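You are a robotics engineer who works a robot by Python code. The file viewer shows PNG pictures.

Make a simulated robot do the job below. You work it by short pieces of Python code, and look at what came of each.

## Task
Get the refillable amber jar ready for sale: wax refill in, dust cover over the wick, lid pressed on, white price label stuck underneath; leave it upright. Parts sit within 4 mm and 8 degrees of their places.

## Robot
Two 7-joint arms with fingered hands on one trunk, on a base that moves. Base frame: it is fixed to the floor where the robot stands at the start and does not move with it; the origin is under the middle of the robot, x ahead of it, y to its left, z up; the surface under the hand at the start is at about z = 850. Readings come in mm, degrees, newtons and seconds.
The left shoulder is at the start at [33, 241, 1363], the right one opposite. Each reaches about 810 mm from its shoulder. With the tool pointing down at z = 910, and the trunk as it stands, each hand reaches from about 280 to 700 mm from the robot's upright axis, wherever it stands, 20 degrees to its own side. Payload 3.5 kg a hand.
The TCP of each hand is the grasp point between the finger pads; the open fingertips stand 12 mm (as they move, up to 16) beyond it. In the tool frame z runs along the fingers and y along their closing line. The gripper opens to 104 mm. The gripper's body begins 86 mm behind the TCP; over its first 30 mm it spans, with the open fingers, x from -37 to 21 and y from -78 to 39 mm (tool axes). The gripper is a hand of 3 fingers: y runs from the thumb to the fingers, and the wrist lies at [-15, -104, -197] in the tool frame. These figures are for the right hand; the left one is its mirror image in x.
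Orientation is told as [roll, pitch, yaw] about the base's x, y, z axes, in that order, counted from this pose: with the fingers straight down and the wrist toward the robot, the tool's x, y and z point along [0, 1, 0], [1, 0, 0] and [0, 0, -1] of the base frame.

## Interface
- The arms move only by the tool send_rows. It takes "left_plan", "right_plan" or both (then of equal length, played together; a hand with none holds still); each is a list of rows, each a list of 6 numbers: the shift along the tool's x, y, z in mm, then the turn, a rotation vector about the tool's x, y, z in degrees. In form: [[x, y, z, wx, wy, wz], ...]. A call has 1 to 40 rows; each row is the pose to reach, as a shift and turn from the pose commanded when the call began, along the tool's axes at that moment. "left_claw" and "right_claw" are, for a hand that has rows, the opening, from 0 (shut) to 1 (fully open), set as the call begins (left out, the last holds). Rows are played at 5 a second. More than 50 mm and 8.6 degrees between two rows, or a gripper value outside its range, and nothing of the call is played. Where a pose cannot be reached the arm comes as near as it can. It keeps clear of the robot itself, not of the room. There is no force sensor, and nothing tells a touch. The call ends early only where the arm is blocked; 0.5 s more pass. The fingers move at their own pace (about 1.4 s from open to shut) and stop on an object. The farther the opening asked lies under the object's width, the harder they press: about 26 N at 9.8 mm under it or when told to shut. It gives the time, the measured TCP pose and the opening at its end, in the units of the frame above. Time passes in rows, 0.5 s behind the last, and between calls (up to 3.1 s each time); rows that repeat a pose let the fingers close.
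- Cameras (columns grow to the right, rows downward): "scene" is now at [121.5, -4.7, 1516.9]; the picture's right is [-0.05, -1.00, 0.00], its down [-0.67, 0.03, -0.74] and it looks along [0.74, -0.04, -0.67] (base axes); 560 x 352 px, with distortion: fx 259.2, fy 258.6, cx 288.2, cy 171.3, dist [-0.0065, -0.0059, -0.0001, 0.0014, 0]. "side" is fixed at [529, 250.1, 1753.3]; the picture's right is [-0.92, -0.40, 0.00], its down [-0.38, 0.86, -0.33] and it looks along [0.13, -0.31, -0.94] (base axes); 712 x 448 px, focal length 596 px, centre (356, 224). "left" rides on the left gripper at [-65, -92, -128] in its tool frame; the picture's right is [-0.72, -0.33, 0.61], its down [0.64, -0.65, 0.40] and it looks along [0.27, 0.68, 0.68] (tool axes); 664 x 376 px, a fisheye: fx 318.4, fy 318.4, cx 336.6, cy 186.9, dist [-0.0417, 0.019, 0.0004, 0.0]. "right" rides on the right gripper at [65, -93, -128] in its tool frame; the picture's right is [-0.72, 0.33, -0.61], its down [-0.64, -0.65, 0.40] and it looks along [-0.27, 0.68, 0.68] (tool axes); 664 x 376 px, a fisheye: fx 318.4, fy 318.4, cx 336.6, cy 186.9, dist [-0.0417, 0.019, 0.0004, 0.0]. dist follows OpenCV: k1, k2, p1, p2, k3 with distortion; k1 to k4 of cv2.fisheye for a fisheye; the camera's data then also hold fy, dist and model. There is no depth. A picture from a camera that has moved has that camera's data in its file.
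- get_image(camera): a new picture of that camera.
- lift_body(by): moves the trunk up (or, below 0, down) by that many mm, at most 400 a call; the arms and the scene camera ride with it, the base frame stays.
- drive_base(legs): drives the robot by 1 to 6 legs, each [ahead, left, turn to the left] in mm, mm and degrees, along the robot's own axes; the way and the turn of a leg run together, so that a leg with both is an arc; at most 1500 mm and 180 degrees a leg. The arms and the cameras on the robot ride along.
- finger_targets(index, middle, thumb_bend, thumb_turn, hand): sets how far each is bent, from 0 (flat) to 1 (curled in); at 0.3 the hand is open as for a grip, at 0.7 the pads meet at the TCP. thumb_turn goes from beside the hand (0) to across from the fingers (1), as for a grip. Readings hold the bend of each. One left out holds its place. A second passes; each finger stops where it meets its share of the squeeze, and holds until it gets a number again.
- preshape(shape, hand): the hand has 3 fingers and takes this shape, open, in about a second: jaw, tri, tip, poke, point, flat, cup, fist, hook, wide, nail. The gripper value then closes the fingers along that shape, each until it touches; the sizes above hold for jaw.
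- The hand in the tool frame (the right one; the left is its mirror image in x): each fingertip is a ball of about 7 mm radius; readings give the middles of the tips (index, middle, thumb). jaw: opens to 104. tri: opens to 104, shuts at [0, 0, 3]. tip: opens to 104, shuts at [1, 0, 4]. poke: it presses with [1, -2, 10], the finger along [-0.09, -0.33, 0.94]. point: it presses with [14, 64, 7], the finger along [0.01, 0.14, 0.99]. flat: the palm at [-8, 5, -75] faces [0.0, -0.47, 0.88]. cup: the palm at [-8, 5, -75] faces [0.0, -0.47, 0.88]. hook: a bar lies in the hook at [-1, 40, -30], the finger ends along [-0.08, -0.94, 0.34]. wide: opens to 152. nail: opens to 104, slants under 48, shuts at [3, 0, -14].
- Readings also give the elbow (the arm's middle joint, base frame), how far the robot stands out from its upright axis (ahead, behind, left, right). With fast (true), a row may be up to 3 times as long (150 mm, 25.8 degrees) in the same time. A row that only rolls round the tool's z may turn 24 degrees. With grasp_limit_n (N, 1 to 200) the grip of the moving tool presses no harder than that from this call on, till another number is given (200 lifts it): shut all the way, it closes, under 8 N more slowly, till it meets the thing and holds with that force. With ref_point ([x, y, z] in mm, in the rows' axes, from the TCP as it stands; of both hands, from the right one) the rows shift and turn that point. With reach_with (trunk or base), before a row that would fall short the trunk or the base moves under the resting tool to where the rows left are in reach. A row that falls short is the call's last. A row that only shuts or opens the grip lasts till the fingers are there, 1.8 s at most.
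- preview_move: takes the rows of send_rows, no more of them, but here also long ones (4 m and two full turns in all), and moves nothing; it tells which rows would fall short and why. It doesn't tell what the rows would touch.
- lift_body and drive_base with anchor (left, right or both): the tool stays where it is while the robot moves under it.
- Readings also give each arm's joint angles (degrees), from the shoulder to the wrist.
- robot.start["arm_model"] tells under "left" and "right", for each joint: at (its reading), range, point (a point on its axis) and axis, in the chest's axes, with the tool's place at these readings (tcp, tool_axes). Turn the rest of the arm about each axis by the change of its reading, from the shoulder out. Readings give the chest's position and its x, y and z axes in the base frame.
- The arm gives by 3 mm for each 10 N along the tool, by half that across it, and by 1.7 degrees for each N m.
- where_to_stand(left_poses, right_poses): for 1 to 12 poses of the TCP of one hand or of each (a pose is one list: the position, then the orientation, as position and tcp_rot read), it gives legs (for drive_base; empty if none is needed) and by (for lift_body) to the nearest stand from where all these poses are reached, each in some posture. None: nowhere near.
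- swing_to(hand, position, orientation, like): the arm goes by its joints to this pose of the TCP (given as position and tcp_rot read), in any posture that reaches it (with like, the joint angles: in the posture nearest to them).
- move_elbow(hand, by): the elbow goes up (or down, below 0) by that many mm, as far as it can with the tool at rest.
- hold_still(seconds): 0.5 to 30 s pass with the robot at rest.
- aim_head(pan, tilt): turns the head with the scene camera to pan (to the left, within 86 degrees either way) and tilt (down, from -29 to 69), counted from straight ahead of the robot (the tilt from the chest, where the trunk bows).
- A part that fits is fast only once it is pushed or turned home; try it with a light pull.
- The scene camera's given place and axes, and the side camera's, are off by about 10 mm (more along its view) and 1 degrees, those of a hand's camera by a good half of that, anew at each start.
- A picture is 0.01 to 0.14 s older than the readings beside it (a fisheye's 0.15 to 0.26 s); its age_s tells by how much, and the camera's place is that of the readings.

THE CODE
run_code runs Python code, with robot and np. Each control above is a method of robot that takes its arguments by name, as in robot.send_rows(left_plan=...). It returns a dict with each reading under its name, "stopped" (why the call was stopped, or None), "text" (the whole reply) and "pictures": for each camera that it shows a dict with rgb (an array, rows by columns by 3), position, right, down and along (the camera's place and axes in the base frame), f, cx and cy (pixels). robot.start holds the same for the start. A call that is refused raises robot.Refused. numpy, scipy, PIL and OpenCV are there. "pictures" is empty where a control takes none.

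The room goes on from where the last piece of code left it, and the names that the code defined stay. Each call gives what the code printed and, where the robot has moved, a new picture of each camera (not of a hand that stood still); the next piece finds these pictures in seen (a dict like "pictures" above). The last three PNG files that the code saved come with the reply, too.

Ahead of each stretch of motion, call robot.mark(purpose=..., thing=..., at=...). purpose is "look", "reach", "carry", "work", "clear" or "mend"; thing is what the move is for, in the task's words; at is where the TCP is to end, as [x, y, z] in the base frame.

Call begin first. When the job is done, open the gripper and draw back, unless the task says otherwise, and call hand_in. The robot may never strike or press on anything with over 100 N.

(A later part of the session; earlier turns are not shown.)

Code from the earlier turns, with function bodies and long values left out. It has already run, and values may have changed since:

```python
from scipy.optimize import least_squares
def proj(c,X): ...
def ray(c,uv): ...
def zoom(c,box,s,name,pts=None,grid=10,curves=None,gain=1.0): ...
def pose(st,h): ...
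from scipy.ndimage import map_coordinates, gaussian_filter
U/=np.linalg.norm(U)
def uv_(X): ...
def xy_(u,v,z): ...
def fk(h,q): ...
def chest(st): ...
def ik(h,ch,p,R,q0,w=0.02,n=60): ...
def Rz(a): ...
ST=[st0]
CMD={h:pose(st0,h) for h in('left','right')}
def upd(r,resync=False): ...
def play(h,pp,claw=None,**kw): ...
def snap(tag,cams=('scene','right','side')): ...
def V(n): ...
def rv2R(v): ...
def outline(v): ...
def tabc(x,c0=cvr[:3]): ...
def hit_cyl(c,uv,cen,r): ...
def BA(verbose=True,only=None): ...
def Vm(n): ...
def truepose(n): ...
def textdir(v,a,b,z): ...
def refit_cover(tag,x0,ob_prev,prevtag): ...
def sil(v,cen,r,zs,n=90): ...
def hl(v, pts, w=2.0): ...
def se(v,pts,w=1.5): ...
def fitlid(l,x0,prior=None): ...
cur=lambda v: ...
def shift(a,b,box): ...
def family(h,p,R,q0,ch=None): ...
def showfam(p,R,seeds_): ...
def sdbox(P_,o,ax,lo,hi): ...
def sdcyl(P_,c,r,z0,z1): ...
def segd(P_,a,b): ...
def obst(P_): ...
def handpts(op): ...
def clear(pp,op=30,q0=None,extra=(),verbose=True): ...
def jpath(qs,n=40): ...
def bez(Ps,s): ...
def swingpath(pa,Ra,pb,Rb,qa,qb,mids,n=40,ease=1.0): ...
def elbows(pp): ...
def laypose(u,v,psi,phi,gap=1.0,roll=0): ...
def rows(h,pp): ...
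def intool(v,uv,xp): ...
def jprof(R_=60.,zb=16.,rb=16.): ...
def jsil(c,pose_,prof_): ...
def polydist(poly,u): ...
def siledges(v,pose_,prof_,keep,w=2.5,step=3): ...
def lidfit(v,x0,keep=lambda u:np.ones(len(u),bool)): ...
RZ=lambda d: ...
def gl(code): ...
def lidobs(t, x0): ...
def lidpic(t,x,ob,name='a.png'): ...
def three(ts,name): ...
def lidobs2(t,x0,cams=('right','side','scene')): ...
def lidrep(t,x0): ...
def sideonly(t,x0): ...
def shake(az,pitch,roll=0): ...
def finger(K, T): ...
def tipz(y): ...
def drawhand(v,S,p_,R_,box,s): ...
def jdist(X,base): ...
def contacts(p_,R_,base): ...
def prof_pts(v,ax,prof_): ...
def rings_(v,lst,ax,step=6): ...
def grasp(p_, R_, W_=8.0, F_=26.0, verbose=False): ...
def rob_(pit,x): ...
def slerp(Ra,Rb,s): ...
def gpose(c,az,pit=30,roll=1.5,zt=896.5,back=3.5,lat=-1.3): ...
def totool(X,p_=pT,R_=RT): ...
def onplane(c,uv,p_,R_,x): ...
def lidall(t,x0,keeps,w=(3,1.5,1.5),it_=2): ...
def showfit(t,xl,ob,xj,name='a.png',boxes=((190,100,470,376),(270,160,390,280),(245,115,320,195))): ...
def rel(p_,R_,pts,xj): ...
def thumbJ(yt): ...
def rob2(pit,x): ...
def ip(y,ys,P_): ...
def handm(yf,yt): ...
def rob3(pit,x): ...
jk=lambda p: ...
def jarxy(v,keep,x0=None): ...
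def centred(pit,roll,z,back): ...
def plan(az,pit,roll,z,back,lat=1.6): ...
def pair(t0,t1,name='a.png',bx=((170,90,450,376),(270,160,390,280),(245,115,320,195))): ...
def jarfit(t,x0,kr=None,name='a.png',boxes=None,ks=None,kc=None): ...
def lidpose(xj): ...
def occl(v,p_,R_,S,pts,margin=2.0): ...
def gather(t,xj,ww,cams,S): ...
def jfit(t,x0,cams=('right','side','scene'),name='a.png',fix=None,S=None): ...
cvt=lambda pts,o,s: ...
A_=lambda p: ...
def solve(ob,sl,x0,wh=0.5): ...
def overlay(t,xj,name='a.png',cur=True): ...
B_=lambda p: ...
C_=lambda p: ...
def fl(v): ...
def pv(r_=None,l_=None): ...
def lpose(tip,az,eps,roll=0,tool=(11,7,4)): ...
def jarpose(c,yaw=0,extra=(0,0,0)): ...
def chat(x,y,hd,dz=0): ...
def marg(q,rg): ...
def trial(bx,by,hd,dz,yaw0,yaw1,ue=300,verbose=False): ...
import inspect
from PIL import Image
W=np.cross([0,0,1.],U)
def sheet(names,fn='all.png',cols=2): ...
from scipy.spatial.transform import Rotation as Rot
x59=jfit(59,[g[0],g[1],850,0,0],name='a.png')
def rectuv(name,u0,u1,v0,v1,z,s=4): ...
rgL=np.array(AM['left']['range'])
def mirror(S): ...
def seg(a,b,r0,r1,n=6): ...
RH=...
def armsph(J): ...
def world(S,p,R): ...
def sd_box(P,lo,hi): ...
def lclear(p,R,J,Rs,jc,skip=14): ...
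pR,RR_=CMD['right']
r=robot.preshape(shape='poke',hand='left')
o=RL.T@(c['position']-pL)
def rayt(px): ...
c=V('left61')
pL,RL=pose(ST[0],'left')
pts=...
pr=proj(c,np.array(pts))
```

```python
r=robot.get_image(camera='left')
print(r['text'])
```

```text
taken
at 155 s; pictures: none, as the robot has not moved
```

```python
ch=chest(ST[0])
POKE=seg((12,28,-77),(6,28,-34),10,8.5)+seg((6,28,-34),(3,15,-12),7.5,7)+seg((3,15,-12),(1.4,6.9,4.2),7,7)\
   +seg((-10,31,-75),(-14,28,-32),10,9)+seg((-14,28,-32),(-9,-2,-30),9,8)\
   +seg((6,-29,-92),(8,-40,-52),14.5,13)+seg((8,-40,-52),(10,-15,-30),11,9)+[((10.6,1.3,-39.6),8),((33,-27,-59),12),((42,-17,-51),10)]\
   +[((-3,20,-85),24),((-8,-30,-90),24),((-8,-20,-115),35),((-12,-60,-150),42),((-15,-104,-197),48),((65,-93,-128),26),((30,-100,-150),22)]
LH=mirror(POKE); TIPL=np.array([-1.4,6.9,4.2])
jc=xy_(300,6,850); pr_=pR+(jc-np.r_[x59[:2],850])
oR=ik('right',ch,pr_,RR_,ST[0]['right_joint angles']); RsE=world(RH,pr_,RR_)+armsph(oR[2])
for az in (50,57,65):
  for eps in (38,43,48):
    for roll in (-30,-15):
        p,R=lpose(xy_(300,-12,846),az,eps,roll,TIPL)
        o=ik('left',ch,p,R,[11,0,-56,76,-108,-28,-66])
        p2,R2=lpose(xy_(300,-20,812),az,eps,roll,TIPL)
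        o2=ik('left',ch,p2,R2,o[0])
        if o[1]<0.5 and o2[1]<0.5:
            print(az,eps,roll,o[0].round(),o2[0].round(),lclear(p,R,o[2],RsE,jc),'cam',uv_(p+R@[-65,-92,-128]).round())
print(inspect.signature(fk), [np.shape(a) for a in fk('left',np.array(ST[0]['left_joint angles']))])
```

```text
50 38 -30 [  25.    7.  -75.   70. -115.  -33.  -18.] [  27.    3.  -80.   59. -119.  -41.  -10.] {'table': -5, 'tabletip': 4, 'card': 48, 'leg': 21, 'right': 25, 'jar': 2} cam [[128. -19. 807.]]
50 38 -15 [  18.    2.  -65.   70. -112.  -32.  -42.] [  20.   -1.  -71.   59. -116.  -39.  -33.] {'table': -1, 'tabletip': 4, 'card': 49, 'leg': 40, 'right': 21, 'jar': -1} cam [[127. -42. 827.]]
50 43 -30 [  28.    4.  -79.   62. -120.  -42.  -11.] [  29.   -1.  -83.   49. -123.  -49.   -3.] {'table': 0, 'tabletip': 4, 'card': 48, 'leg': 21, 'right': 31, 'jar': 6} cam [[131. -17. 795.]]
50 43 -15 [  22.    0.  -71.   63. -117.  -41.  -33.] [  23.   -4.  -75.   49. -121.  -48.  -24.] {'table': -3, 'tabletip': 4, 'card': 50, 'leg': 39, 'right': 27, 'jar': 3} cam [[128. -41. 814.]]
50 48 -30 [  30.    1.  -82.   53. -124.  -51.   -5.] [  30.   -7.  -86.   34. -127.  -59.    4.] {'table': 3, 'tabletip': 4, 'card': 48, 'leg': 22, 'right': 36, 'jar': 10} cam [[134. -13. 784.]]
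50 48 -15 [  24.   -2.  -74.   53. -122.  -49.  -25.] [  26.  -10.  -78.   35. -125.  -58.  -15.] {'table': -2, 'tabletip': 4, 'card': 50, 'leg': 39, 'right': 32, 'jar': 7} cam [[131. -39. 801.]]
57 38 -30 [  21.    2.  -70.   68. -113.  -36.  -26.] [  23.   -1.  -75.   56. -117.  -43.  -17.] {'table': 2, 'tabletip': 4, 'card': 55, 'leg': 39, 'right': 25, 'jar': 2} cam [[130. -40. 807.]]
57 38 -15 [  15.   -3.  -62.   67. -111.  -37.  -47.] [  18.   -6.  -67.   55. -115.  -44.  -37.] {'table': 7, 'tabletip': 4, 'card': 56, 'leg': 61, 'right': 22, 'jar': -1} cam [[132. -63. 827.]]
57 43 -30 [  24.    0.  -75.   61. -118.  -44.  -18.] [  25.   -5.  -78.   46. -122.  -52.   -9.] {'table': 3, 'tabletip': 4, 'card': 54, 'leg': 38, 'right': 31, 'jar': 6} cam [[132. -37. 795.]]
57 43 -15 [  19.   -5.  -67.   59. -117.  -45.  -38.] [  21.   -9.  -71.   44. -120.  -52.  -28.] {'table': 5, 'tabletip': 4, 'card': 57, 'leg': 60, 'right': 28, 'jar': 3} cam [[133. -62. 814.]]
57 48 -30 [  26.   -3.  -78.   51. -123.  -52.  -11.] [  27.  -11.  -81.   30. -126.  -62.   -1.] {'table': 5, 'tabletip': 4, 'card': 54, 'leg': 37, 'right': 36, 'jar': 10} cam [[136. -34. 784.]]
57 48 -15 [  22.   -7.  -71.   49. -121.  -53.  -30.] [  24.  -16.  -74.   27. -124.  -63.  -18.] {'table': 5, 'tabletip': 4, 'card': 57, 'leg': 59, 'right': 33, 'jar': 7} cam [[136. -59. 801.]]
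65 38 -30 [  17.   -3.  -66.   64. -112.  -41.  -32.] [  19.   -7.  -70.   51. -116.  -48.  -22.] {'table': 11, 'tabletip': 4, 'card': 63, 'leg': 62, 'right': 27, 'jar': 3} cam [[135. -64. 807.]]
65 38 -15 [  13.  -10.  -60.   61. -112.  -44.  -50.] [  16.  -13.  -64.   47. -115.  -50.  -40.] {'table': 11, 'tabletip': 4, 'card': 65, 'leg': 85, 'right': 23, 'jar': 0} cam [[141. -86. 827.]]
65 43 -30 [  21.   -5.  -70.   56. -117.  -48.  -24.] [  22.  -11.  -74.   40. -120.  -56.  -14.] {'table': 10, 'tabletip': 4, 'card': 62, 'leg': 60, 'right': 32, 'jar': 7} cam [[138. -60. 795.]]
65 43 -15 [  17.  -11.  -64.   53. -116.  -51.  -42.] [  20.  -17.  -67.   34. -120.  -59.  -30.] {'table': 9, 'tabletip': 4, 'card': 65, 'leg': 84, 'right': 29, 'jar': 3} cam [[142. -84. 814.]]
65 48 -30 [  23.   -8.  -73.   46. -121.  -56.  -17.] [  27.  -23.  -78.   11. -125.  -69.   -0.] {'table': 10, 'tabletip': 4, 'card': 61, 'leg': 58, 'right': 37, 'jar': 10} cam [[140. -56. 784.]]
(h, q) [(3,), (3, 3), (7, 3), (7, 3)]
at 155 s; pictures: none, as the robot has not moved
```

```python
AZ,EPS,ROL=62,43,-30
pP,RP=lpose(xy_(300,-26,814),AZ,EPS,ROL,TIPL)
oP=ik('left',ch,pP,RP,[22,-3,-72,58,-117,-46,-22]); print(oP[0].round(),oP[1])
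qa=np.array(ST[0]['left_joint angles']); qb=oP[0]
def fkw(h,q,ch=None):
    ch=ch or chest(ST[0]); p,R,P,A=fk(h,q); return ch[0]+ch[1]@p, ch[1]@R, ch[0]+P@ch[1].T
pa,Ra,Ja=fkw('left',qa); print(pa,CMD['left'][0],np.degrees(Rot.from_matrix(Ra.T@CMD['left'][1]).as_rotvec()))
pb,Rb,Jb=fkw('left',qb); print(pb,pP)
oRn=ik('right',ch,*CMD['right'],ST[0]['right_joint angles']); RsN=world(RH,*CMD['right'])+armsph(oRn[2])
LHP=np.array([s[0] for s in LH]); LHr=np.array([s[1] for s in LH])
PRn=np.array([s[0] for s in RsN]); rRn=np.array([s[1] for s in RsN])
bxy=np.array(ST[0]['robot x, y, heading'][:2])
def cl(q):
    p,R,J=fkw('left',q,ch); A=armsph(J)
    P=np.vstack([p+LHP@R.T,[a[0] for a in A]]); rr=np.r_[LHr,[a[1] for a in A]]; Q=uv_(P)
    t=(sd_box(Q,(0,-1,819),(610,1100,850))-rr).min()
    cd=min((sd_box(Q,(35,42,850),(242,480,870))-rr).min(), min((sd_box(Q,(40+150*s-12,48,850+266*s-12),(240-50*s,480,850+266*s+12))-rr).min() for s in np.linspace(0,1,8)))
    lg=(sd_box(Q,(15,15,0),(95,110,820))-rr).min()
    rt=(np.linalg.norm(P[:,None]-PRn[None],axis=2)-rr[:,None]-rRn[None]).min()
    bd=(np.linalg.norm(P[:len(LHr),:2]-bxy,axis=1)-LHr-200).min()
    return p,R,np.array([t,cd,lg,rt,bd])
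print(cl(qa)[2].round(),cl(qb)[2].round())
def bz(x,s):
    c1=x[:7];c2=x[7:14]; s=s[:,None]
    return (1-s)**3*qa+3*s*(1-s)**2*c1+3*s*s*(1-s)*c2+s**3*qb
ss=np.linspace(0,1,22)
endc=cl(qb)[2]
def cost(x):
    Q=bz(x,ss); o=[cl(q) for q in Q]; res=[]
    for a,b in zip(o[:-1],o[1:]):
        res+=list((b[0]-a[0])/45)+list(np.degrees(Rot.from_matrix(a[1].T@b[1]).as_rotvec())/12)
    res+=list(np.diff(Q,axis=0).ravel()/25)
    for s,a in zip(ss,o):
        need=np.minimum(40,endc-1+(1-s)*120)
        res+=list(np.maximum(need-a[2],0)/5)
    res+=list(np.maximum(0,rgL[:,0]+0-Q).ravel())+list(np.maximum(0,Q-rgL[:,1]).ravel())
    return np.array(res)
x0=np.r_[qa+(qb-qa)/3+[-40,0,0,0,0,0,0],qa+2*(qb-qa)/3+[-30,0,0,0,0,0,0]]
sol=least_squares(cost,x0,x_scale=10,max_nfev=25,diff_step=None)
for s,q in zip(ss,bz(sol.x,ss)):
    p,R,d=cl(q); print(round(s,2),q.round(),uv_(p).round(),d.round())
```

```text
[  23.   -8.  -76.   44. -120.  -54.  -14.] 0.019482395993417126
[ 222.34 -175.56 1003.69] [ 222.7 -174.4 1005.4] [0.05 0.01 0.06]
[ 563.47 -264.49  816.01] [ 563.49 -264.5   816.02]
[146. 101. 179. 252. 124.] [18. 88. 64. 46. -3.]
0.0 [  21.    5.   -7.  144.   -8. -109.   12.] [[ -26.  118. 1004.]] [146. 101. 179. 252. 124.]
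0.05 [  10.   -2.   -5.  144.  -13. -112.   13.] [[-44.  63. 933.]] [ 82.  80. 116. 241. 111.]
0.1 [   2.   -7.   -4.  143.  -18. -114.   14.] [[-56.  10. 882.]] [ 53.  76.  82. 234. 100.]
0.14 [  -5.  -12.   -3.  140.  -22. -115.   14.] [[-62. -37. 844.]] [ 48.  83.  77. 228.  89.]
0.19 [  -9.  -16.   -4.  137.  -26. -115.   15.] [[-61. -75. 814.]] [ 43.  88.  73. 211.  74.]
0.24 [ -12.  -19.   -6.  132.  -30. -113.   17.] [[ -53. -103.  790.]] [ 41.  94.  66. 193.  62.]
0.29 [ -13.  -21.   -8.  126.  -33. -110.   18.] [[ -41. -121.  768.]] [ 39.  91.  60. 172.  51.]
0.33 [ -13.  -22.  -11.  119.  -37. -107.   18.] [[ -23. -129.  749.]] [ 36.  86.  56. 151.  43.]
0.38 [ -12.  -23.  -14.  112.  -40. -103.   19.] [[  -3. -129.  731.]] [ 40.  85.  53. 132.  40.]
0.43 [-10. -23. -18. 104. -43. -98.  20.] [[  21. -121.  715.]] [ 41.  88.  51. 114.  38.]
0.48 [ -7. -23. -22.  96. -47. -93.  20.] [[  46. -106.  702.]] [41. 91. 46. 93. 39.]
0.52 [ -3. -22. -27.  88. -51. -88.  20.] [[ 70. -86. 693.]] [41. 93. 44. 68. 39.]
0.57 [  1. -21. -32.  80. -55. -83.  19.] [[ 94. -61. 689.]] [41. 93. 40. 49. 39.]
0.62 [  5. -19. -37.  72. -59. -77.  18.] [[117. -32. 688.]] [41. 93. 41. 39. 39.]
0.67 [  9. -18. -42.  65. -64. -72.  17.] [[138.  -2. 693.]] [40. 92. 40. 40. 39.]
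0.71 [ 13. -16. -47.  59. -69. -67.  15.] [[159.  26. 703.]] [40. 90. 60. 50. 39.]
0.76 [ 17. -14. -52.  53. -76. -63.  12.] [[178.  50. 717.]] [40. 89. 64. 65. 38.]
0.81 [ 20. -13. -57.  49. -83. -59.   8.] [[199.  67. 734.]] [42. 85. 69. 78. 38.]
0.86 [ 22. -11. -62.  45. -91. -56.   4.] [[221.  71. 753.]] [40. 72. 60. 87. 36.]
0.9 [ 24. -10. -67.  43. -99. -54.  -1.] [[246.  59. 773.]] [37. 62. 43. 94. 30.]
0.95 [  24.   -9.  -72.   43. -109.  -54.   -7.] [[271.  26. 793.]] [21. 55. 42. 89. 18.]
1.0 [  23.   -8.  -76.   44. -120.  -54.  -14.] [[293. -31. 816.]] [18. 88. 64. 46. -3.]
at 155 s; pictures: none, as the robot has not moved
```

```python
def cl(q):
    p,R,J=fkw('left',q,ch); A=armsph(J)
    P=np.vstack([p+LHP@R.T,[a[0] for a in A]]); rr=np.r_[LHr,[a[1] for a in A]]; Q=uv_(P)
    t=(sd_box(Q,(0,-1,0),(610,1100,850))-rr).min()
    cd=min((sd_box(Q,(35,42,850),(242,480,870))-rr).min(), min((sd_box(Q,(40+150*s-12,48,850+266*s-12),(240-50*s,480,850+266*s+12))-rr).min() for s in np.linspace(0,1,8)))
    rt=(np.linalg.norm(P[:,None]-PRn[None],axis=2)-rr[:,None]-rRn[None]).min()
    bd=(np.linalg.norm(P[:len(LHr),:2]-bxy,axis=1)-LHr-150).min()
    return p,R,np.array([t,cd,rt,bd])
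endc=cl(qb)[2]; print(endc, uv_(Jb).round())
def bz(x,s):
    c=[qa,x[:7],x[7:14],x[14:21],qb]; s=s[:,None]
    return sum(k*(1-s)**(4-i)*s**i*ci for i,(k,ci) in enumerate(zip((1,4,6,4,1),c)))
def cost(x):
    Q=bz(x,ss); o=[cl(q) for q in Q]; res=[]
    for a,b in zip(o[:-1],o[1:]):
        res+=list((b[0]-a[0])/40)+list(np.degrees(Rot.from_matrix(a[1].T@b[1]).as_rotvec())/10)
    res+=list(np.diff(Q,axis=0).ravel()/25)
    for s,a in zip(ss,o):
        need=np.minimum(38,endc-1+(1-s)*100)
        res+=list(np.maximum(need-a[2],0)/5)
    res+=list(np.maximum(0,rgL[:,0]+0-Q).ravel())+list(np.maximum(0,Q-rgL[:,1]).ravel())
    return np.array(res)
x0=np.r_[qa+(qb-qa)/4+[-40,0,0,0,0,0,0],qa+2*(qb-qa)/4+[-50,0,0,0,0,0,0],qa+3*(qb-qa)/4+[-30,0,0,0,0,0,0]]
sol=least_squares(cost,x0,x_scale=10,max_nfev=30)
for s,q in zip(ss,bz(sol.x,ss)):
    p,R,d=cl(q); print(round(s,2),q.round(),uv_(p).round(),d.round())
```

```text
[17.62 88.17 46.28 46.63] [[-124. -254. 1211.]
 [-185. -227. 1211.]
 [-164. -210. 1124.]
 [ -86. -177.  929.]
 [ -27. -170.  857.]
 [ 132. -172.  753.]
 [ 177. -142.  762.]]
0.0 [  21.    5.   -7.  144.   -8. -109.   12.] [[ -26.  118. 1004.]] [146. 101. 252. 174.]
0.05 [  23.    7.  -16.  140.  -17. -112.   13.] [[-20. 114. 988.]] [129.  78. 221. 164.]
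0.1 [  24.    8.  -24.  138.  -25. -114.   11.] [[-15. 109. 987.]] [127.  65. 202. 148.]
0.14 [  25.    9.  -31.  138.  -32. -114.    8.] [[-10. 102. 993.]] [133.  58. 192. 129.]
0.19 [  26.    9.  -37.  139.  -39. -114.    3.] [[  -5.   93. 1003.]] [143.  55. 188. 109.]
0.24 [  26.    8.  -42.  139.  -45. -114.   -2.] [[   0.   84. 1014.]] [155.  56. 188.  90.]
0.29 [  26.    7.  -47.  139.  -51. -113.   -7.] [[   4.   75. 1023.]] [155.  60. 190.  73.]
0.33 [  26.    6.  -51.  138.  -57. -113.  -12.] [[   7.   66. 1031.]] [154.  58. 192.  60.]
0.38 [  26.    5.  -54.  136.  -63. -113.  -17.] [[   9.   57. 1034.]] [153.  53. 188.  49.]
0.43 [  25.    4.  -58.  133.  -69. -113.  -21.] [[  12.   48. 1035.]] [152.  48. 179.  42.]
0.48 [  25.    2.  -61.  128.  -75. -114.  -25.] [[  15.   38. 1032.]] [147.  43. 165.  38.]
0.52 [  24.    1.  -64.  122.  -81. -114.  -28.] [[  20.   27. 1027.]] [136.  38. 148.  38.]
0.57 [  24.   -0.  -67.  114.  -87. -115.  -29.] [[  27.   16. 1021.]] [123.  37. 121.  40.]
0.62 [  23.   -1.  -69.  105.  -93. -115.  -30.] [[  37.    4. 1013.]] [109.  40.  84.  44.]
0.67 [  23.   -2.  -72.   96.  -99. -115.  -30.] [[  50.   -8. 1004.]] [96. 41. 53. 46.]
0.71 [  22.   -3.  -74.   85. -104. -113.  -29.] [[ 67. -19. 994.]] [83. 48. 41. 46.]
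0.76 [  22.   -4.  -76.   75. -109. -111.  -28.] [[ 89. -27. 981.]] [69. 56. 54. 43.]
0.81 [  22.   -5.  -77.   65. -114. -106.  -25.] [[118. -33. 964.]] [48. 61. 52. 38.]
0.86 [  22.   -6.  -78.   56. -117.  -98.  -23.] [[152. -34. 940.]] [31. 65. 43. 35.]
0.9 [  22.   -6.  -78.   49. -120.  -88.  -20.] [[194. -31. 907.]] [21. 60. 33. 34.]
0.95 [  22.   -7.  -77.   45. -121.  -73.  -17.] [[241. -27. 864.]] [15. 56. 37. 38.]
1.0 [  23.   -8.  -76.   44. -120.  -54.  -14.] [[293. -31. 816.]] [18. 88. 46. 47.]
at 155 s; pictures: none, as the robot has not moved
```

```python
solH=sol
x0=np.r_[[-25,-20,-3,140,-25,-115,15],[-30,-23,-25,105,-50,-100,20],[5,-15,-65,50,-100,-55,0]].astype(float)
sol=least_squares(cost,x0,x_scale=10,max_nfev=40)
print(solH.cost,sol.cost)
for s,q in zip(ss,bz(sol.x,ss)):
    p,R,d=cl(q); print(round(s,2),q.round(),uv_(p).round(),d.round(),R[:,2].round(2))
```

```text
21.851771295868055 31.73818480429729
0.0 [  21.    5.   -7.  144.   -8. -109.   12.] [[ -26.  118. 1004.]] [146. 101. 252. 174.] [ 0.01  0.24 -0.97]
0.05 [   7.   -4.   -7.  144.  -15. -100.    6.] [[-17.  78. 942.]] [ 83.  65. 229. 149.] [ 0.01  0.14 -0.99]
0.1 [ -3. -11.  -9. 144. -23. -96.   2.] [[-29.  40. 895.]] [ 42.  54. 223. 126.] [-0.05  0.04 -1.  ]
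0.14 [-10. -14. -11. 142. -31. -94.   2.] [[-48.   4. 859.]] [ 38.  59. 216. 108.] [-0.14 -0.08 -0.99]
0.19 [-14. -15. -13. 139. -40. -96.   3.] [[-67. -28. 833.]] [ 40.  70. 209.  93.] [-0.24 -0.2  -0.95]
0.24 [-16. -15. -16. 136. -48. -98.   5.] [[-82. -54. 817.]] [ 38.  81. 202.  81.] [-0.34 -0.3  -0.89]
0.29 [ -17.  -15.  -20.  131.  -56. -102.    8.] [[-92. -74. 807.]] [ 41.  89. 195.  70.] [-0.44 -0.37 -0.82]
0.33 [ -16.  -14.  -24.  125.  -63. -106.   11.] [[-96. -87. 801.]] [ 40.  94. 188.  61.] [-0.54 -0.41 -0.74]
0.38 [ -14.  -13.  -28.  118.  -69. -109.   13.] [[-92. -94. 799.]] [ 38.  93. 163.  53.] [-0.64 -0.41 -0.65]
0.43 [ -11.  -12.  -33.  110.  -75. -112.   15.] [[-82. -96. 799.]] [ 35.  89. 133.  47.] [-0.74 -0.38 -0.56]
0.48 [  -8.  -12.  -37.  101.  -79. -114.   16.] [[-66. -94. 799.]] [ 36.  84. 104.  42.] [-0.83 -0.31 -0.47]
0.52 [  -5.  -13.  -42.   92.  -83. -115.   16.] [[-43. -89. 800.]] [41. 85. 76. 38.] [-0.91 -0.21 -0.37]
0.57 [  -1.  -14.  -47.   82.  -86. -114.   15.] [[-14. -82. 802.]] [46. 91. 56. 36.] [-0.96 -0.07 -0.27]
0.62 [   2.  -16.  -51.   73.  -88. -112.   12.] [[ 21. -73. 805.]] [43. 90. 42. 35.] [-0.98  0.09 -0.16]
0.67 [   6.  -18.  -56.   64.  -90. -108.    9.] [[ 61. -64. 809.]] [41. 89. 35. 35.] [-0.96  0.27 -0.05]
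0.71 [   9.  -21.  -60.   55.  -91. -103.    5.] [[105. -56. 814.]] [40. 89. 35. 35.] [-0.89  0.45  0.07]
0.76 [ 12. -23. -64.  48. -93. -96.   0.] [[151. -49. 819.]] [33. 83. 36. 35.] [-0.76  0.62  0.19]
0.81 [ 14. -24. -67.  42. -95. -89.  -5.] [[198. -44. 824.]] [29. 77. 43. 35.] [-0.59  0.75  0.3 ]
0.86 [ 16. -24. -70.  38. -98. -80.  -9.] [[241. -42. 827.]] [27. 74. 41. 34.] [-0.37  0.83  0.41]
0.9 [  18.  -22.  -73.   37. -103.  -71.  -13.] [[276. -41. 826.]] [26. 83. 36. 33.] [-0.13  0.85  0.52]
0.95 [  20.  -17.  -74.   39. -110.  -62.  -15.] [[296. -38. 822.]] [25. 93. 40. 35.] [0.12 0.78 0.61]
1.0 [  23.   -8.  -76.   44. -120.  -54.  -14.] [[293. -31. 816.]] [18. 88. 46. 47.] [0.34 0.65 0.68]
at 155 s; pictures: none, as the robot has not moved
```

```python
def bz(x,s):
    c=[qa]+list(x.reshape(-1,7))+[qb]; n=len(c)-1; s=s[:,None]
    from math import comb
    return sum(comb(n,i)*(1-s)**(n-i)*s**i*ci for i,ci in enumerate(c))
ss=np.linspace(0,1,26)
def cost(x):
    Q=bz(x,ss); o=[cl(q) for q in Q]; res=[]
    for a,b in zip(o[:-1],o[1:]):
        res+=list((b[0]-a[0])/35)+list(np.degrees(Rot.from_matrix(a[1].T@b[1]).as_rotvec())/10)
    res+=list(np.diff(Q,axis=0).ravel()/20)
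    for s,a in zip(ss,o):
        need=np.minimum([42,48,46,30],endc-1+(1-s)*140)
        res+=list(np.maximum(need-a[2],0)/3)
    m=np.array([3,3,3,0,3,4,3])
    res+=list(np.maximum(0,rgL[:,0]+m-Q).ravel())+list(np.maximum(0,Q-rgL[:,1]+m).ravel())
    return np.array(res)
Qh=bz(solH.x,np.linspace(0,1,7))[1:-1]
sol=least_squares(cost,Qh.ravel(),x_scale=10,max_nfev=25)
print(sol.cost)
for s,q in zip(ss,bz(sol.x,ss)):
    p,R,d=cl(q); print(round(s,2),q.round(),uv_(p).round(),d.round(),R[:,2].round(2))
```

```text
18.33197598126149
0.0 [  21.    5.   -7.  144.   -8. -109.   12.] [[ -26.  118. 1004.]] [146. 101. 252. 174.] [ 0.01  0.24 -0.97]
0.04 [  21.    7.  -16.  144.  -20. -109.   12.] [[ -26.  114. 1005.]] [148.  92. 231. 150.] [-0.13  0.29 -0.95]
0.08 [  21.    7.  -24.  143.  -30. -109.   11.] [[ -17.  107. 1008.]] [149.  80. 212. 129.] [-0.23  0.33 -0.92]
0.12 [  21.    5.  -31.  142.  -39. -108.    9.] [[  -7.   98. 1011.]] [153.  68. 196. 110.] [-0.31  0.37 -0.88]
0.16 [  21.    4.  -36.  141.  -48. -107.    6.] [[   1.   90. 1015.]] [157.  57. 183.  94.] [-0.38  0.41 -0.83]
0.2 [  21.    2.  -42.  138.  -57. -106.    5.] [[   5.   82. 1020.]] [161.  51. 171.  80.] [-0.47  0.43 -0.77]
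0.24 [  20.    2.  -47.  135.  -65. -106.    3.] [[   7.   75. 1025.]] [161.  48. 161.  68.] [-0.56  0.46 -0.69]
0.28 [  20.    2.  -51.  132.  -74. -106.    2.] [[   7.   66. 1029.]] [160.  48. 154.  59.] [-0.66  0.47 -0.59]
0.32 [  20.    3.  -56.  127.  -82. -106.    1.] [[   8.   57. 1034.]] [145.  49. 145.  51.] [-0.74  0.48 -0.47]
0.36 [  21.    4.  -61.  123.  -89. -106.    0.] [[  11.   46. 1037.]] [129.  49. 136.  44.] [-0.81  0.49 -0.33]
0.4 [  21.    5.  -65.  117.  -96. -106.   -0.] [[  17.   34. 1039.]] [113.  48. 129.  39.] [-0.85  0.49 -0.17]
0.44 [  22.    5.  -69.  112. -101. -107.   -1.] [[  26.   22. 1038.]] [ 98.  49. 110.  35.] [-0.87  0.49 -0.02]
0.48 [  23.    6.  -73.  106. -106. -107.   -2.] [[  38.   10. 1035.]] [85. 48. 94. 32.] [-0.86  0.49  0.13]
0.52 [  24.    6.  -76.   99. -109. -107.   -3.] [[  51.   -1. 1030.]] [75. 48. 85. 30.] [-0.84  0.47  0.28]
0.56 [  25.    6.  -79.   93. -112. -106.   -4.] [[  66.  -10. 1023.]] [67. 52. 82. 30.] [-0.79  0.46  0.41]
0.6 [  25.    5.  -81.   88. -115. -105.   -6.] [[  81.  -19. 1016.]] [62. 59. 82. 30.] [-0.73  0.44  0.53]
0.64 [  26.    5.  -82.   82. -117. -103.   -7.] [[  97.  -26. 1008.]] [58. 62. 71. 32.] [-0.65  0.41  0.64]
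0.68 [  26.    5.  -83.   78. -120. -100.   -8.] [[112. -33. 999.]] [54. 68. 62. 33.] [-0.56  0.39  0.73]
0.72 [  25.    5.  -83.   74. -123.  -97.   -9.] [[126. -39. 988.]] [49. 72. 51. 33.] [-0.46  0.36  0.81]
0.76 [  24.    5.  -82.   70. -127.  -93.  -10.] [[138. -47. 975.]] [45. 74. 45. 32.] [-0.34  0.34  0.88]
0.8 [  23.    6.  -81.   67. -131.  -88.  -10.] [[150. -54. 957.]] [42. 75. 47. 31.] [-0.21  0.31  0.93]
0.84 [  21.    8.  -80.   65. -135.  -83.  -10.] [[161. -61. 934.]] [38. 75. 49. 30.] [-0.06  0.3   0.95]
0.88 [  20.    8.  -79.   62. -138.  -77.  -10.] [[175. -64. 905.]] [33. 76. 46. 29.] [0.09 0.31 0.95]
0.92 [  19.    7.  -77.   59. -138.  -70.  -10.] [[196. -61. 872.]] [30. 77. 50. 30.] [0.23 0.36 0.91]
0.96 [  20.    3.  -76.   53. -134.  -62.  -11.] [[231. -47. 839.]] [23. 79. 46. 33.] [0.33 0.46 0.82]
1.0 [  23.   -8.  -76.   44. -120.  -54.  -14.] [[293. -31. 816.]] [18. 88. 46. 47.] [0.34 0.65 0.68]
at 155 s; pictures: none, as the robot has not moved
```

```python
sd=np.linspace(0,1,400); Qd=bz(sol.x,sd); Pd=[fkw('left',q,ch)[:2] for q in Qd]
dp0=CMD['left'][0]-Pd[0][0]
Pd=[(p+dp0*(1-s),R) for (p,R),s in zip(Pd,sd)]
st=[max(np.linalg.norm(b[0]-a[0])/36,np.degrees(Rot.from_matrix(a[1].T@b[1]).magnitude())/8.2) for a,b in zip(Pd[:-1],Pd[1:])]
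cum=np.r_[0,np.cumsum(st)]; print(cum[-1])
n=int(np.ceil(cum[-1]+1.2)); vel=np.ones(n); vel[0]=0.7; vel[-1]=0.4; vel[-2]=0.75
tt=np.cumsum(vel)/vel.sum()*cum[-1]
ppL=[Pd[min(399,int(round(np.interp(t,cum,np.arange(400)))))] for t in tt]; ppL[-1]=(pP,RP)
a=[CMD['left']]+ppL
print(n,[ (round(np.linalg.norm(y[0]-x[0])),round(np.degrees(Rot.from_matrix(x[1].T@y[1]).magnitude()),1)) for x,y in zip(a[:-1],a[1:])])
print(robot.preview_move(left_plan=rows('left',ppL))['text'])
q=qa.copy()
for p,R in ppL:
    o=ik('left',ch,p,R,q); q=o[0]; print(q.round(),round(o[1],1),cl(q)[2].round(),uv_(o[2][3]).round())
```

```text
25.584563311779156
27 [(3, np.float64(5.5)), (12, np.float64(8.3)), (20, np.float64(8.0)), (15, np.float64(8.0)), (11, np.float64(8.2)), (10, np.float64(8.3)), (10, np.float64(8.0)), (11, np.float64(8.3)), (11, np.float64(7.9)), (13, np.float64(7.9)), (15, np.float64(8.3)), (16, np.float64(8.1)), (17, np.float64(7.8)), (19, np.float64(8.1)), (20, np.float64(8.3)), (20, np.float64(8.1)), (20, np.float64(8.1)), (20, np.float64(8.3)), (21, np.float64(8.2)), (23, np.float64(8.0)), (25, np.float64(7.7)), (32, np.float64(8.3)), (36, np.float64(7.8)), (35, np.float64(6.7)), (35, np.float64(6.6)), (27, np.float64(5.3)), (15, np.float64(3.0))]
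every row is in reach
left fingertips at the last pose, as now bent (base frame): [[569.0, -259.0, 814.0], [552.0, -302.0, 790.0], [545.0, -283.0, 784.0]]
[  22.    7.  -12.  144.  -15. -109.   12.] 0.0 [149.  98. 240. 161.] [[-170. -119.  928.]]
[  22.    8.  -23.  143.  -26. -110.   13.] 0.0 [150.  84. 217. 135.] [[-172. -117.  929.]]
[  24.    9.  -34.  142.  -38. -111.   12.] 0.0 [155.  65. 193. 108.] [[-166. -113.  930.]]
[  26.    8.  -43.  139.  -48. -113.   11.] 0.0 [157.  53. 176.  87.] [[-159. -108.  933.]]
[  28.    8.  -51.  136.  -58. -115.    9.] 0.0 [151.  48. 163.  72.] [[-154. -104.  935.]]
[  28.    7.  -56.  132.  -68. -115.    5.] 0.0 [148.  47. 155.  61.] [[-149. -108.  934.]]
[  28.    7.  -61.  128.  -75. -115.    3.] 0.0 [145.  48. 148.  53.] [[-147. -110.  934.]]
[  28.    7.  -65.  124.  -83. -115.    1.] 0.0 [134.  49. 138.  47.] [[-147. -111.  933.]]
[  29.    8.  -69.  120.  -89. -115.   -0.] 0.1 [120.  48. 131.  41.] [[-147. -110.  934.]]
[  29.    8.  -73.  115.  -94. -115.   -2.] 0.0 [106.  48. 122.  37.] [[-147. -110.  933.]]
[  29.    8.  -77.  109.  -99. -114.   -3.] 0.0 [ 93.  49. 103.  34.] [[-147. -111.  933.]]
[  30.    7.  -80.  104. -103. -113.   -4.] 0.0 [82. 48. 90. 32.] [[-145. -112.  933.]]
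[  30.    7.  -83.   98. -106. -112.   -5.] 0.0 [73. 48. 83. 30.] [[-143. -113.  933.]]
[  30.    6.  -85.   92. -109. -111.   -7.] 0.0 [65. 54. 82. 30.] [[-140. -114.  933.]]
[  31.    6.  -87.   86. -111. -109.   -8.] 0.0 [60. 59. 78. 31.] [[-136. -114.  933.]]
[  31.    5.  -90.   80. -113. -107.  -10.] 0.0 [56. 64. 67. 32.] [[-133. -115.  934.]]
[  31.    5.  -92.   76. -114. -105.  -12.] 0.0 [51. 70. 56. 33.] [[-132. -114.  934.]]
[  32.    5.  -94.   72. -115. -102.  -14.] 0.0 [47. 73. 47. 33.] [[-134. -113.  935.]]
[  32.    6.  -96.   69. -117.  -98.  -15.] 0.0 [43. 76. 45. 32.] [[-137. -111.  935.]]
[  32.    7.  -99.   66. -117.  -95.  -17.] 0.0 [40. 74. 49. 30.] [[-143. -109.  935.]]
[  32.    8. -101.   64. -117.  -91.  -17.] 0.0 [35. 75. 47. 30.] [[-147. -108.  934.]]
[  32.    8. -102.   61. -116.  -85.  -18.] 0.0 [33. 76. 47. 30.] [[-149. -110.  934.]]
[  31.    7. -102.   58. -112.  -79.  -18.] 0.0 [29. 78. 49. 31.] [[-143. -115.  932.]]
[  31.    4. -101.   54. -108.  -74.  -18.] 0.0 [24. 80. 46. 32.] [[-129. -123.  932.]]
[  31.   -1.  -99.   50. -104.  -68.  -18.] 0.0 [19. 76. 48. 36.] [[-108. -133.  933.]]
[  31.   -5.  -97.   46. -100.  -64.  -18.] 0.0 [17. 82. 49. 42.] [[ -88. -143.  936.]]
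[ 31.  -7. -95.  44. -98. -62. -18.] 0.0 [18. 88. 46. 47.] [[ -76. -148.  939.]]
at 155 s; pictures: scene, side
```

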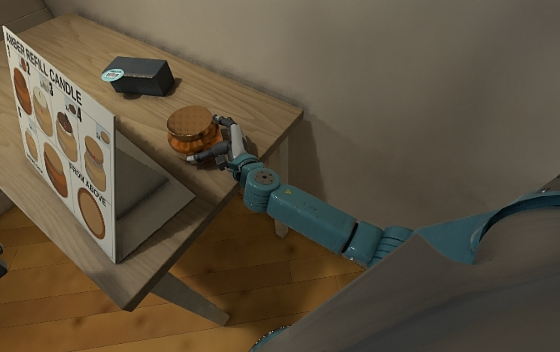

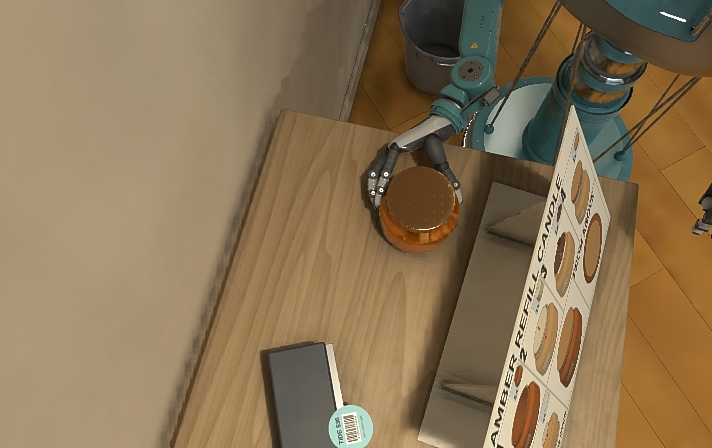

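```python
robot.mark(purpose='reach',thing='white price label',at=[float(x) for x in pP.round()])
r=play('left',ppL)
print(r['right_position'],r['right_tcp_rot'],r['right_fingertips'],r['right_joint angles'],r['chest position'])
snap('62',cams=('scene','right','side','left'))
```

```text
t 160.5 stopped None | left [ 563.6 -265.2  814.5] uv [293.5 -31.3 814.5] rot [152.0, 39.2, 21.9] w 0.3 err [ 0.11 -0.7  -1.52] [ 0.18 -0.03  0.02]
   q [26.2, -8.3, -85.1, 42.2, -110.1, -58.4, -15.3] elbow [ -78. -167.  932.] tips [[-1.8, -2.2, 2.1], [8.7, -3.8, -47.1], [-5.9, -3.5, -41.7]] bend [0.71, 0.93, 1.0, 1.0] chest [356.8, -619.8, 1213.8]
[592.3, -95.8, 893.1] [77.9, -5.6, 24.7] [[6.3, 52.6, 4.5], [-11.9, 53.6, 4.6], [0.8, -70.6, -2.9]] [16.4, 7.7, -27.9, 88.8, -59.2, -28.9, 149.1] [356.8, -619.8, 1213.8]
at 160 s; pictures: scene, left, side
```

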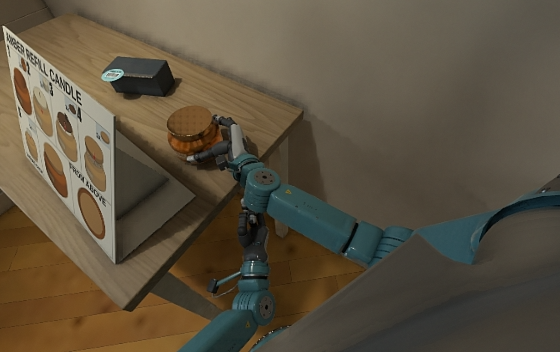

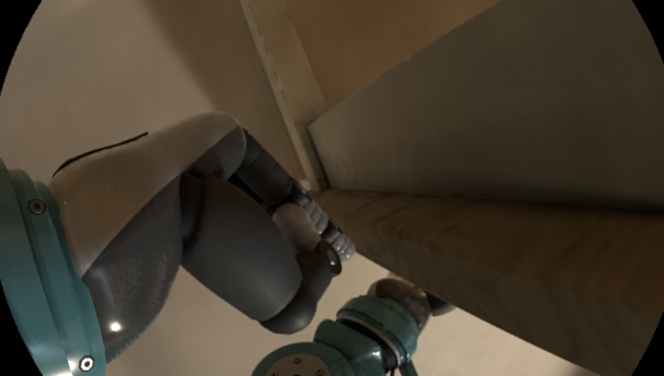

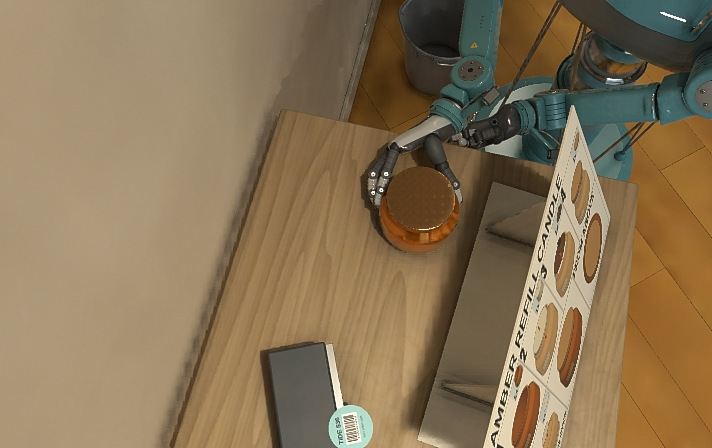

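```python
TIPL=np.array(ST[0]['left_fingertips'][0])
def virt(name,target,f=900,w=900,h=700,gain=1.8,pts=None,fn=None):
    c=V(name); z=np.array(target,float)-c['position']; z/=np.linalg.norm(z)
    x=np.cross(z,[0,0,1.]); x/=np.linalg.norm(x); y=np.cross(z,x)
    jj,ii=np.meshgrid(np.arange(w),np.arange(h))
    D=z+((jj-w/2)/f)[...,None]*x+((ii-h/2)/f)[...,None]*y
    p=proj(c,c['position']+D.reshape(-1,3)*100)
    im=np.stack([map_coordinates(c['rgb'][...,k].astype(float),[p[:,1],p[:,0]],order=3,mode='constant') for k in range(3)],1)
    im=(255*np.clip(im*gain/255,0,1)).reshape(h,w,3).astype(np.uint8).copy()
    def pj(X):
        d=np.atleast_2d(X)-c['position']; return np.stack([w/2+f*(d@x)/(d@z),h/2+f*(d@y)/(d@z)],1)
    if pts is not None:
        for a,b in pj(pts):
            a=int(round(a));b=int(round(b))
            if 1<=a<w-1 and 1<=b<h-1: im[b-1:b+1,a-1:a+1]=[0,255,0]
    if fn: Image.fromarray(im).save(fn)
    def back(px):
        d=z+(px[0]-w/2)/f*x+(px[1]-h/2)/f*y; return d/np.linalg.norm(d)
    return im,pj,back
pL,RL=pose(ST[0],'left'); tipw=pL+RL@TIPL; print(uv_(tipw))
e=np.array([xy_(u,-1,z) for u in range(160,560,5) for z in (850,820)])
im,pj,back=virt('left62',xy_(300,-15,840),pts=np.vstack([e,tipw]),fn='a.png',f=1100,w=1100,h=900)
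print(uv_(V('left62')['position']))
c=V('side62'); zoom(c,(430,90,560,180),9,'b.png',pts=proj(c,np.vstack([tipw,e[::2]])))
```

```text
[[291.94 -28.99 816.67]]
[[132.34 -64.8  757.77]]
at 160 s; pictures: a.png, b.png
```

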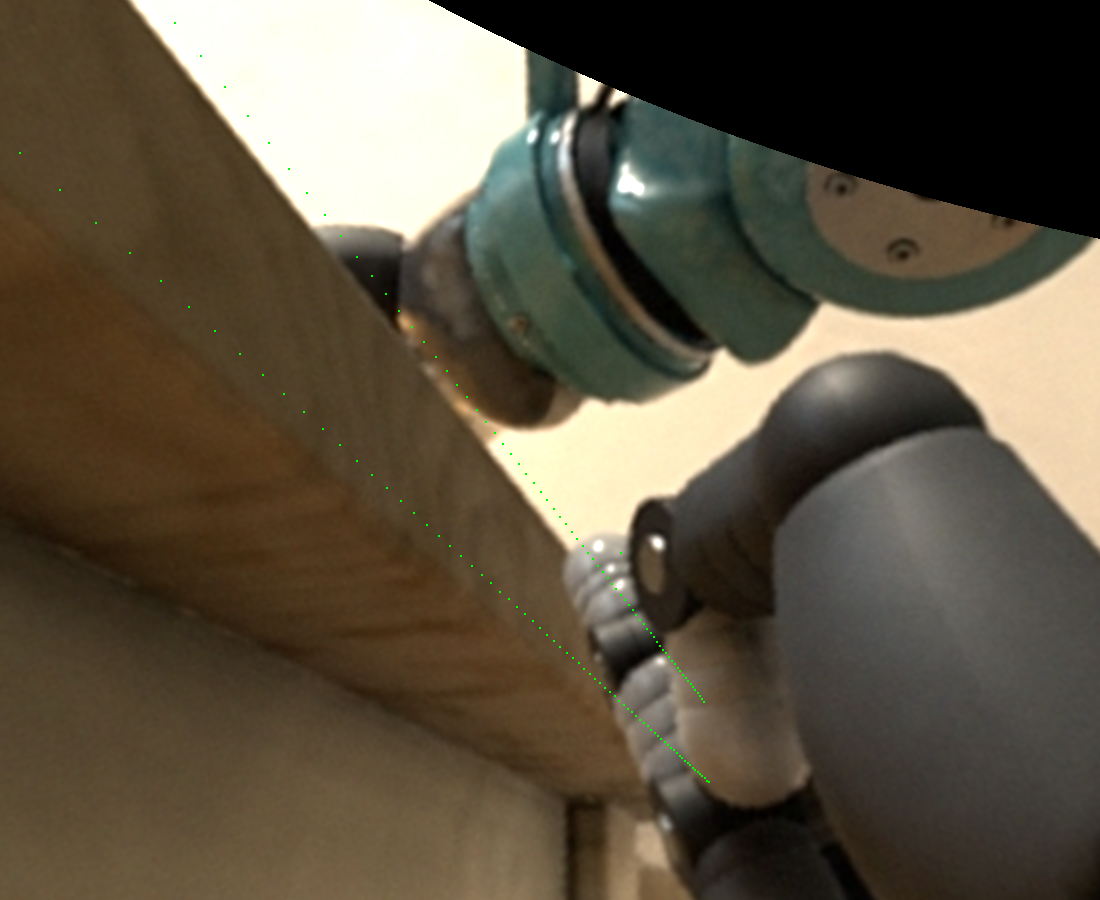

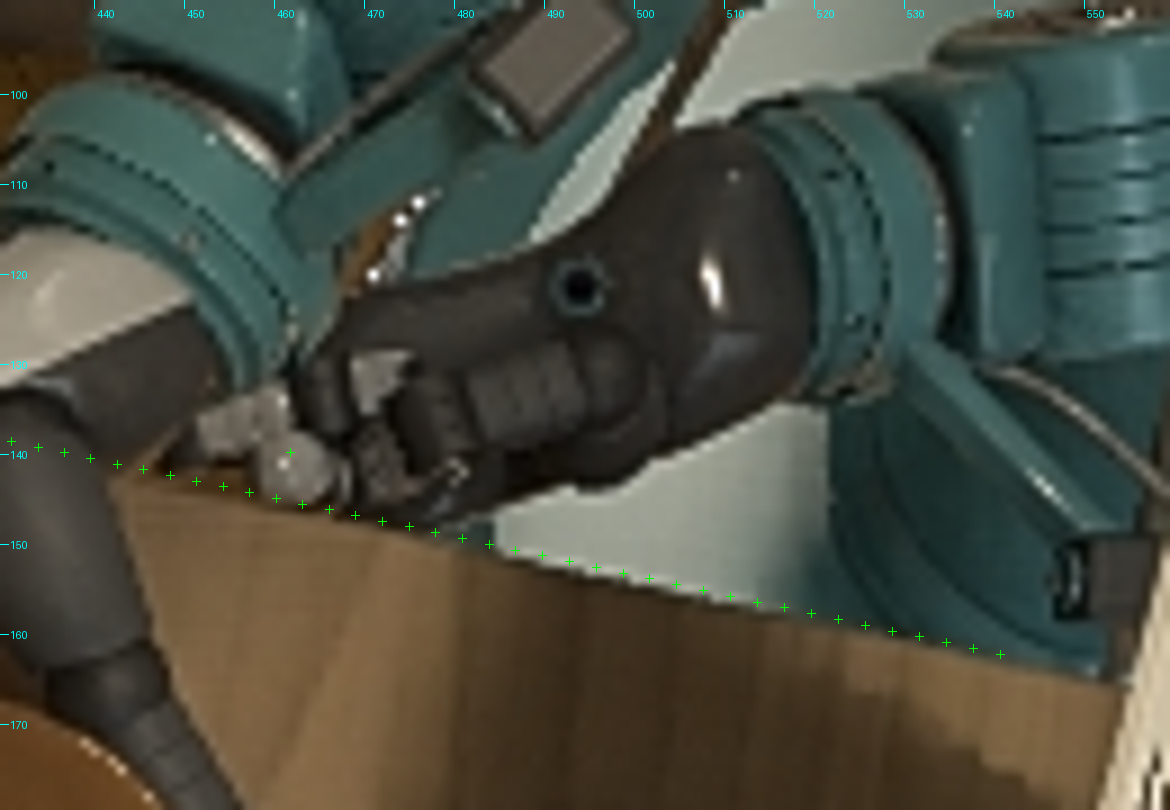

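```python
p_,R_=CMD['right']; j0=np.array([341.7,146.3])
way=np.array([j0,[342,100],[341,62],[332,34],[316,19],[302,9]])
from scipy.interpolate import splprep,splev
tck,_=splprep(way.T,s=0,k=3); dd_=np.array(splev(np.linspace(0,1,300),tck)).T
cum=np.r_[0,np.cumsum(np.linalg.norm(np.diff(dd_,axis=0),axis=1))]; print(cum[-1])
vel=np.array([5,10,15,17,17,17,17,16,14,12,10,7,4.]); tt=np.cumsum(vel)/vel.sum()*cum[-1]
pp=[]
for t in tt:
    a=np.array([np.interp(t,cum,dd_[:,k]) for k in (0,1)])-j0
    pp.append((p_+U*a[0]+W*a[1]+[0,0,-0.7*min(1,t/80)],R_))
print(robot.preview_move(right_plan=rows('right',pp))['text'])
q=ST[0]['right_joint angles']; oL=fkw('left',np.array(ST[0]['left_joint angles']))
for p,R in pp[4::2]:
    o=ik('right',ch,p,R,q); q=o[0]
    print(uv_(p).round(1),q.round(),lclear(*pose(ST[0],'left'),oL[2],world(RH,p,R)+armsph(o[2]),np.r_[p[:2]+[-13,13.6],850]))
ppD=pp
```

```text
153.32868768560778
every row is in reach
right fingertips at the last pose, as now bent (base frame): [[625.0, -212.0, 901.0], [627.0, -214.0, 884.0], [517.0, -271.0, 885.0]]
[[352.7  68.  890.4]] [  6.  13. -27. 101. -59. -30. 149.] {'table': 33, 'tabletip': 20, 'card': 90, 'leg': 65, 'right': 67, 'jar': 78}
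[[349.9  35.7 890.2]] [  0.  16. -26. 107. -60. -30. 150.] {'table': 33, 'tabletip': 20, 'card': 90, 'leg': 65, 'right': 63, 'jar': 57}
[[337.3  10.6 890.2]] [ -5.  16. -26. 111. -63. -31. 151.] {'table': 33, 'tabletip': 20, 'card': 90, 'leg': 65, 'right': 61, 'jar': 48}
[[320.8  -2.3 890.2]] [ -8.  15. -27. 113. -67. -31. 152.] {'table': 33, 'tabletip': 20, 'card': 90, 'leg': 65, 'right': 67, 'jar': 43}
[[312.4  -8.4 890.2]] [-10.  14. -27. 114. -69. -32. 152.] {'table': 33, 'tabletip': 20, 'card': 90, 'leg': 65, 'right': 68, 'jar': 41}
at 160 s; pictures: scene, side
```

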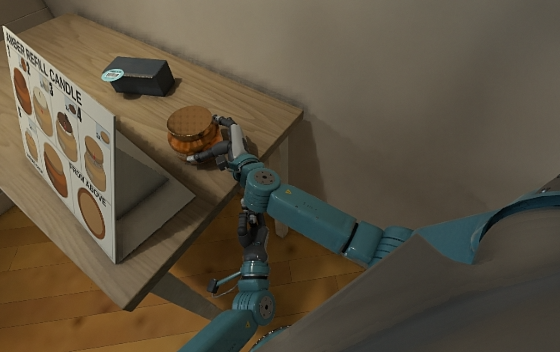

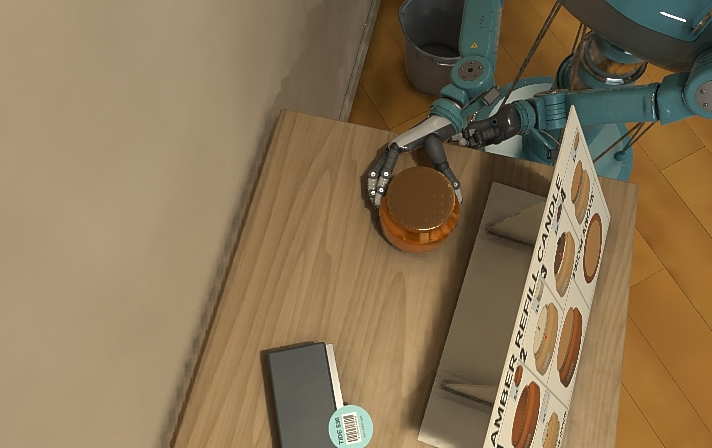

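```python
robot.mark(purpose='mend',thing='white price label',at=[float(x) for x in ppD[-1][0].round()])
r=play('right',ppD)
snap('63',cams=('scene','right','side','left'))
g=xy_(302,9,850)
x63=jfit(63,[g[0],g[1],850,0,0],name='b.png'); print(uv_(x63[:3]))
im,pj,back=virt('left63',xy_(300,-15,850),fn='a.png',f=1300,w=1200,h=900)
```

```text
t 163.4 stopped None | right [ 578.  -239.1  893.8] uv [312.36  -8.21 893.8 ] rot [78.0, -5.3, 24.6] w 105.0 err [-0.04  0.21  3.57] [-0.08  0.4  -0.04]
   q [-9.5, 14.5, -27.4, 114.8, -67.4, -32.1, 151.4] elbow [ 286. -502.  921.] tips [[6.3, 52.6, 4.5], [-10.7, 52.1, 5.6], [-0.4, -68.0, -1.9]] bend [0.34, 0.35, 0.13, 0.97] chest [357.1, -619.8, 1213.9]
63 ('right', 'side', 'scene') bottom [ 564.6 -221.8  849.7] txy [ 0.2 -0.2] tilt 0.3 toward -134 low edge 849.5 handoff [-1.8 -0.1  2.3] rms 0.43
[[302.29  11.2  849.75]]
at 163 s; pictures: scene, right, side, b.png, a.png
```

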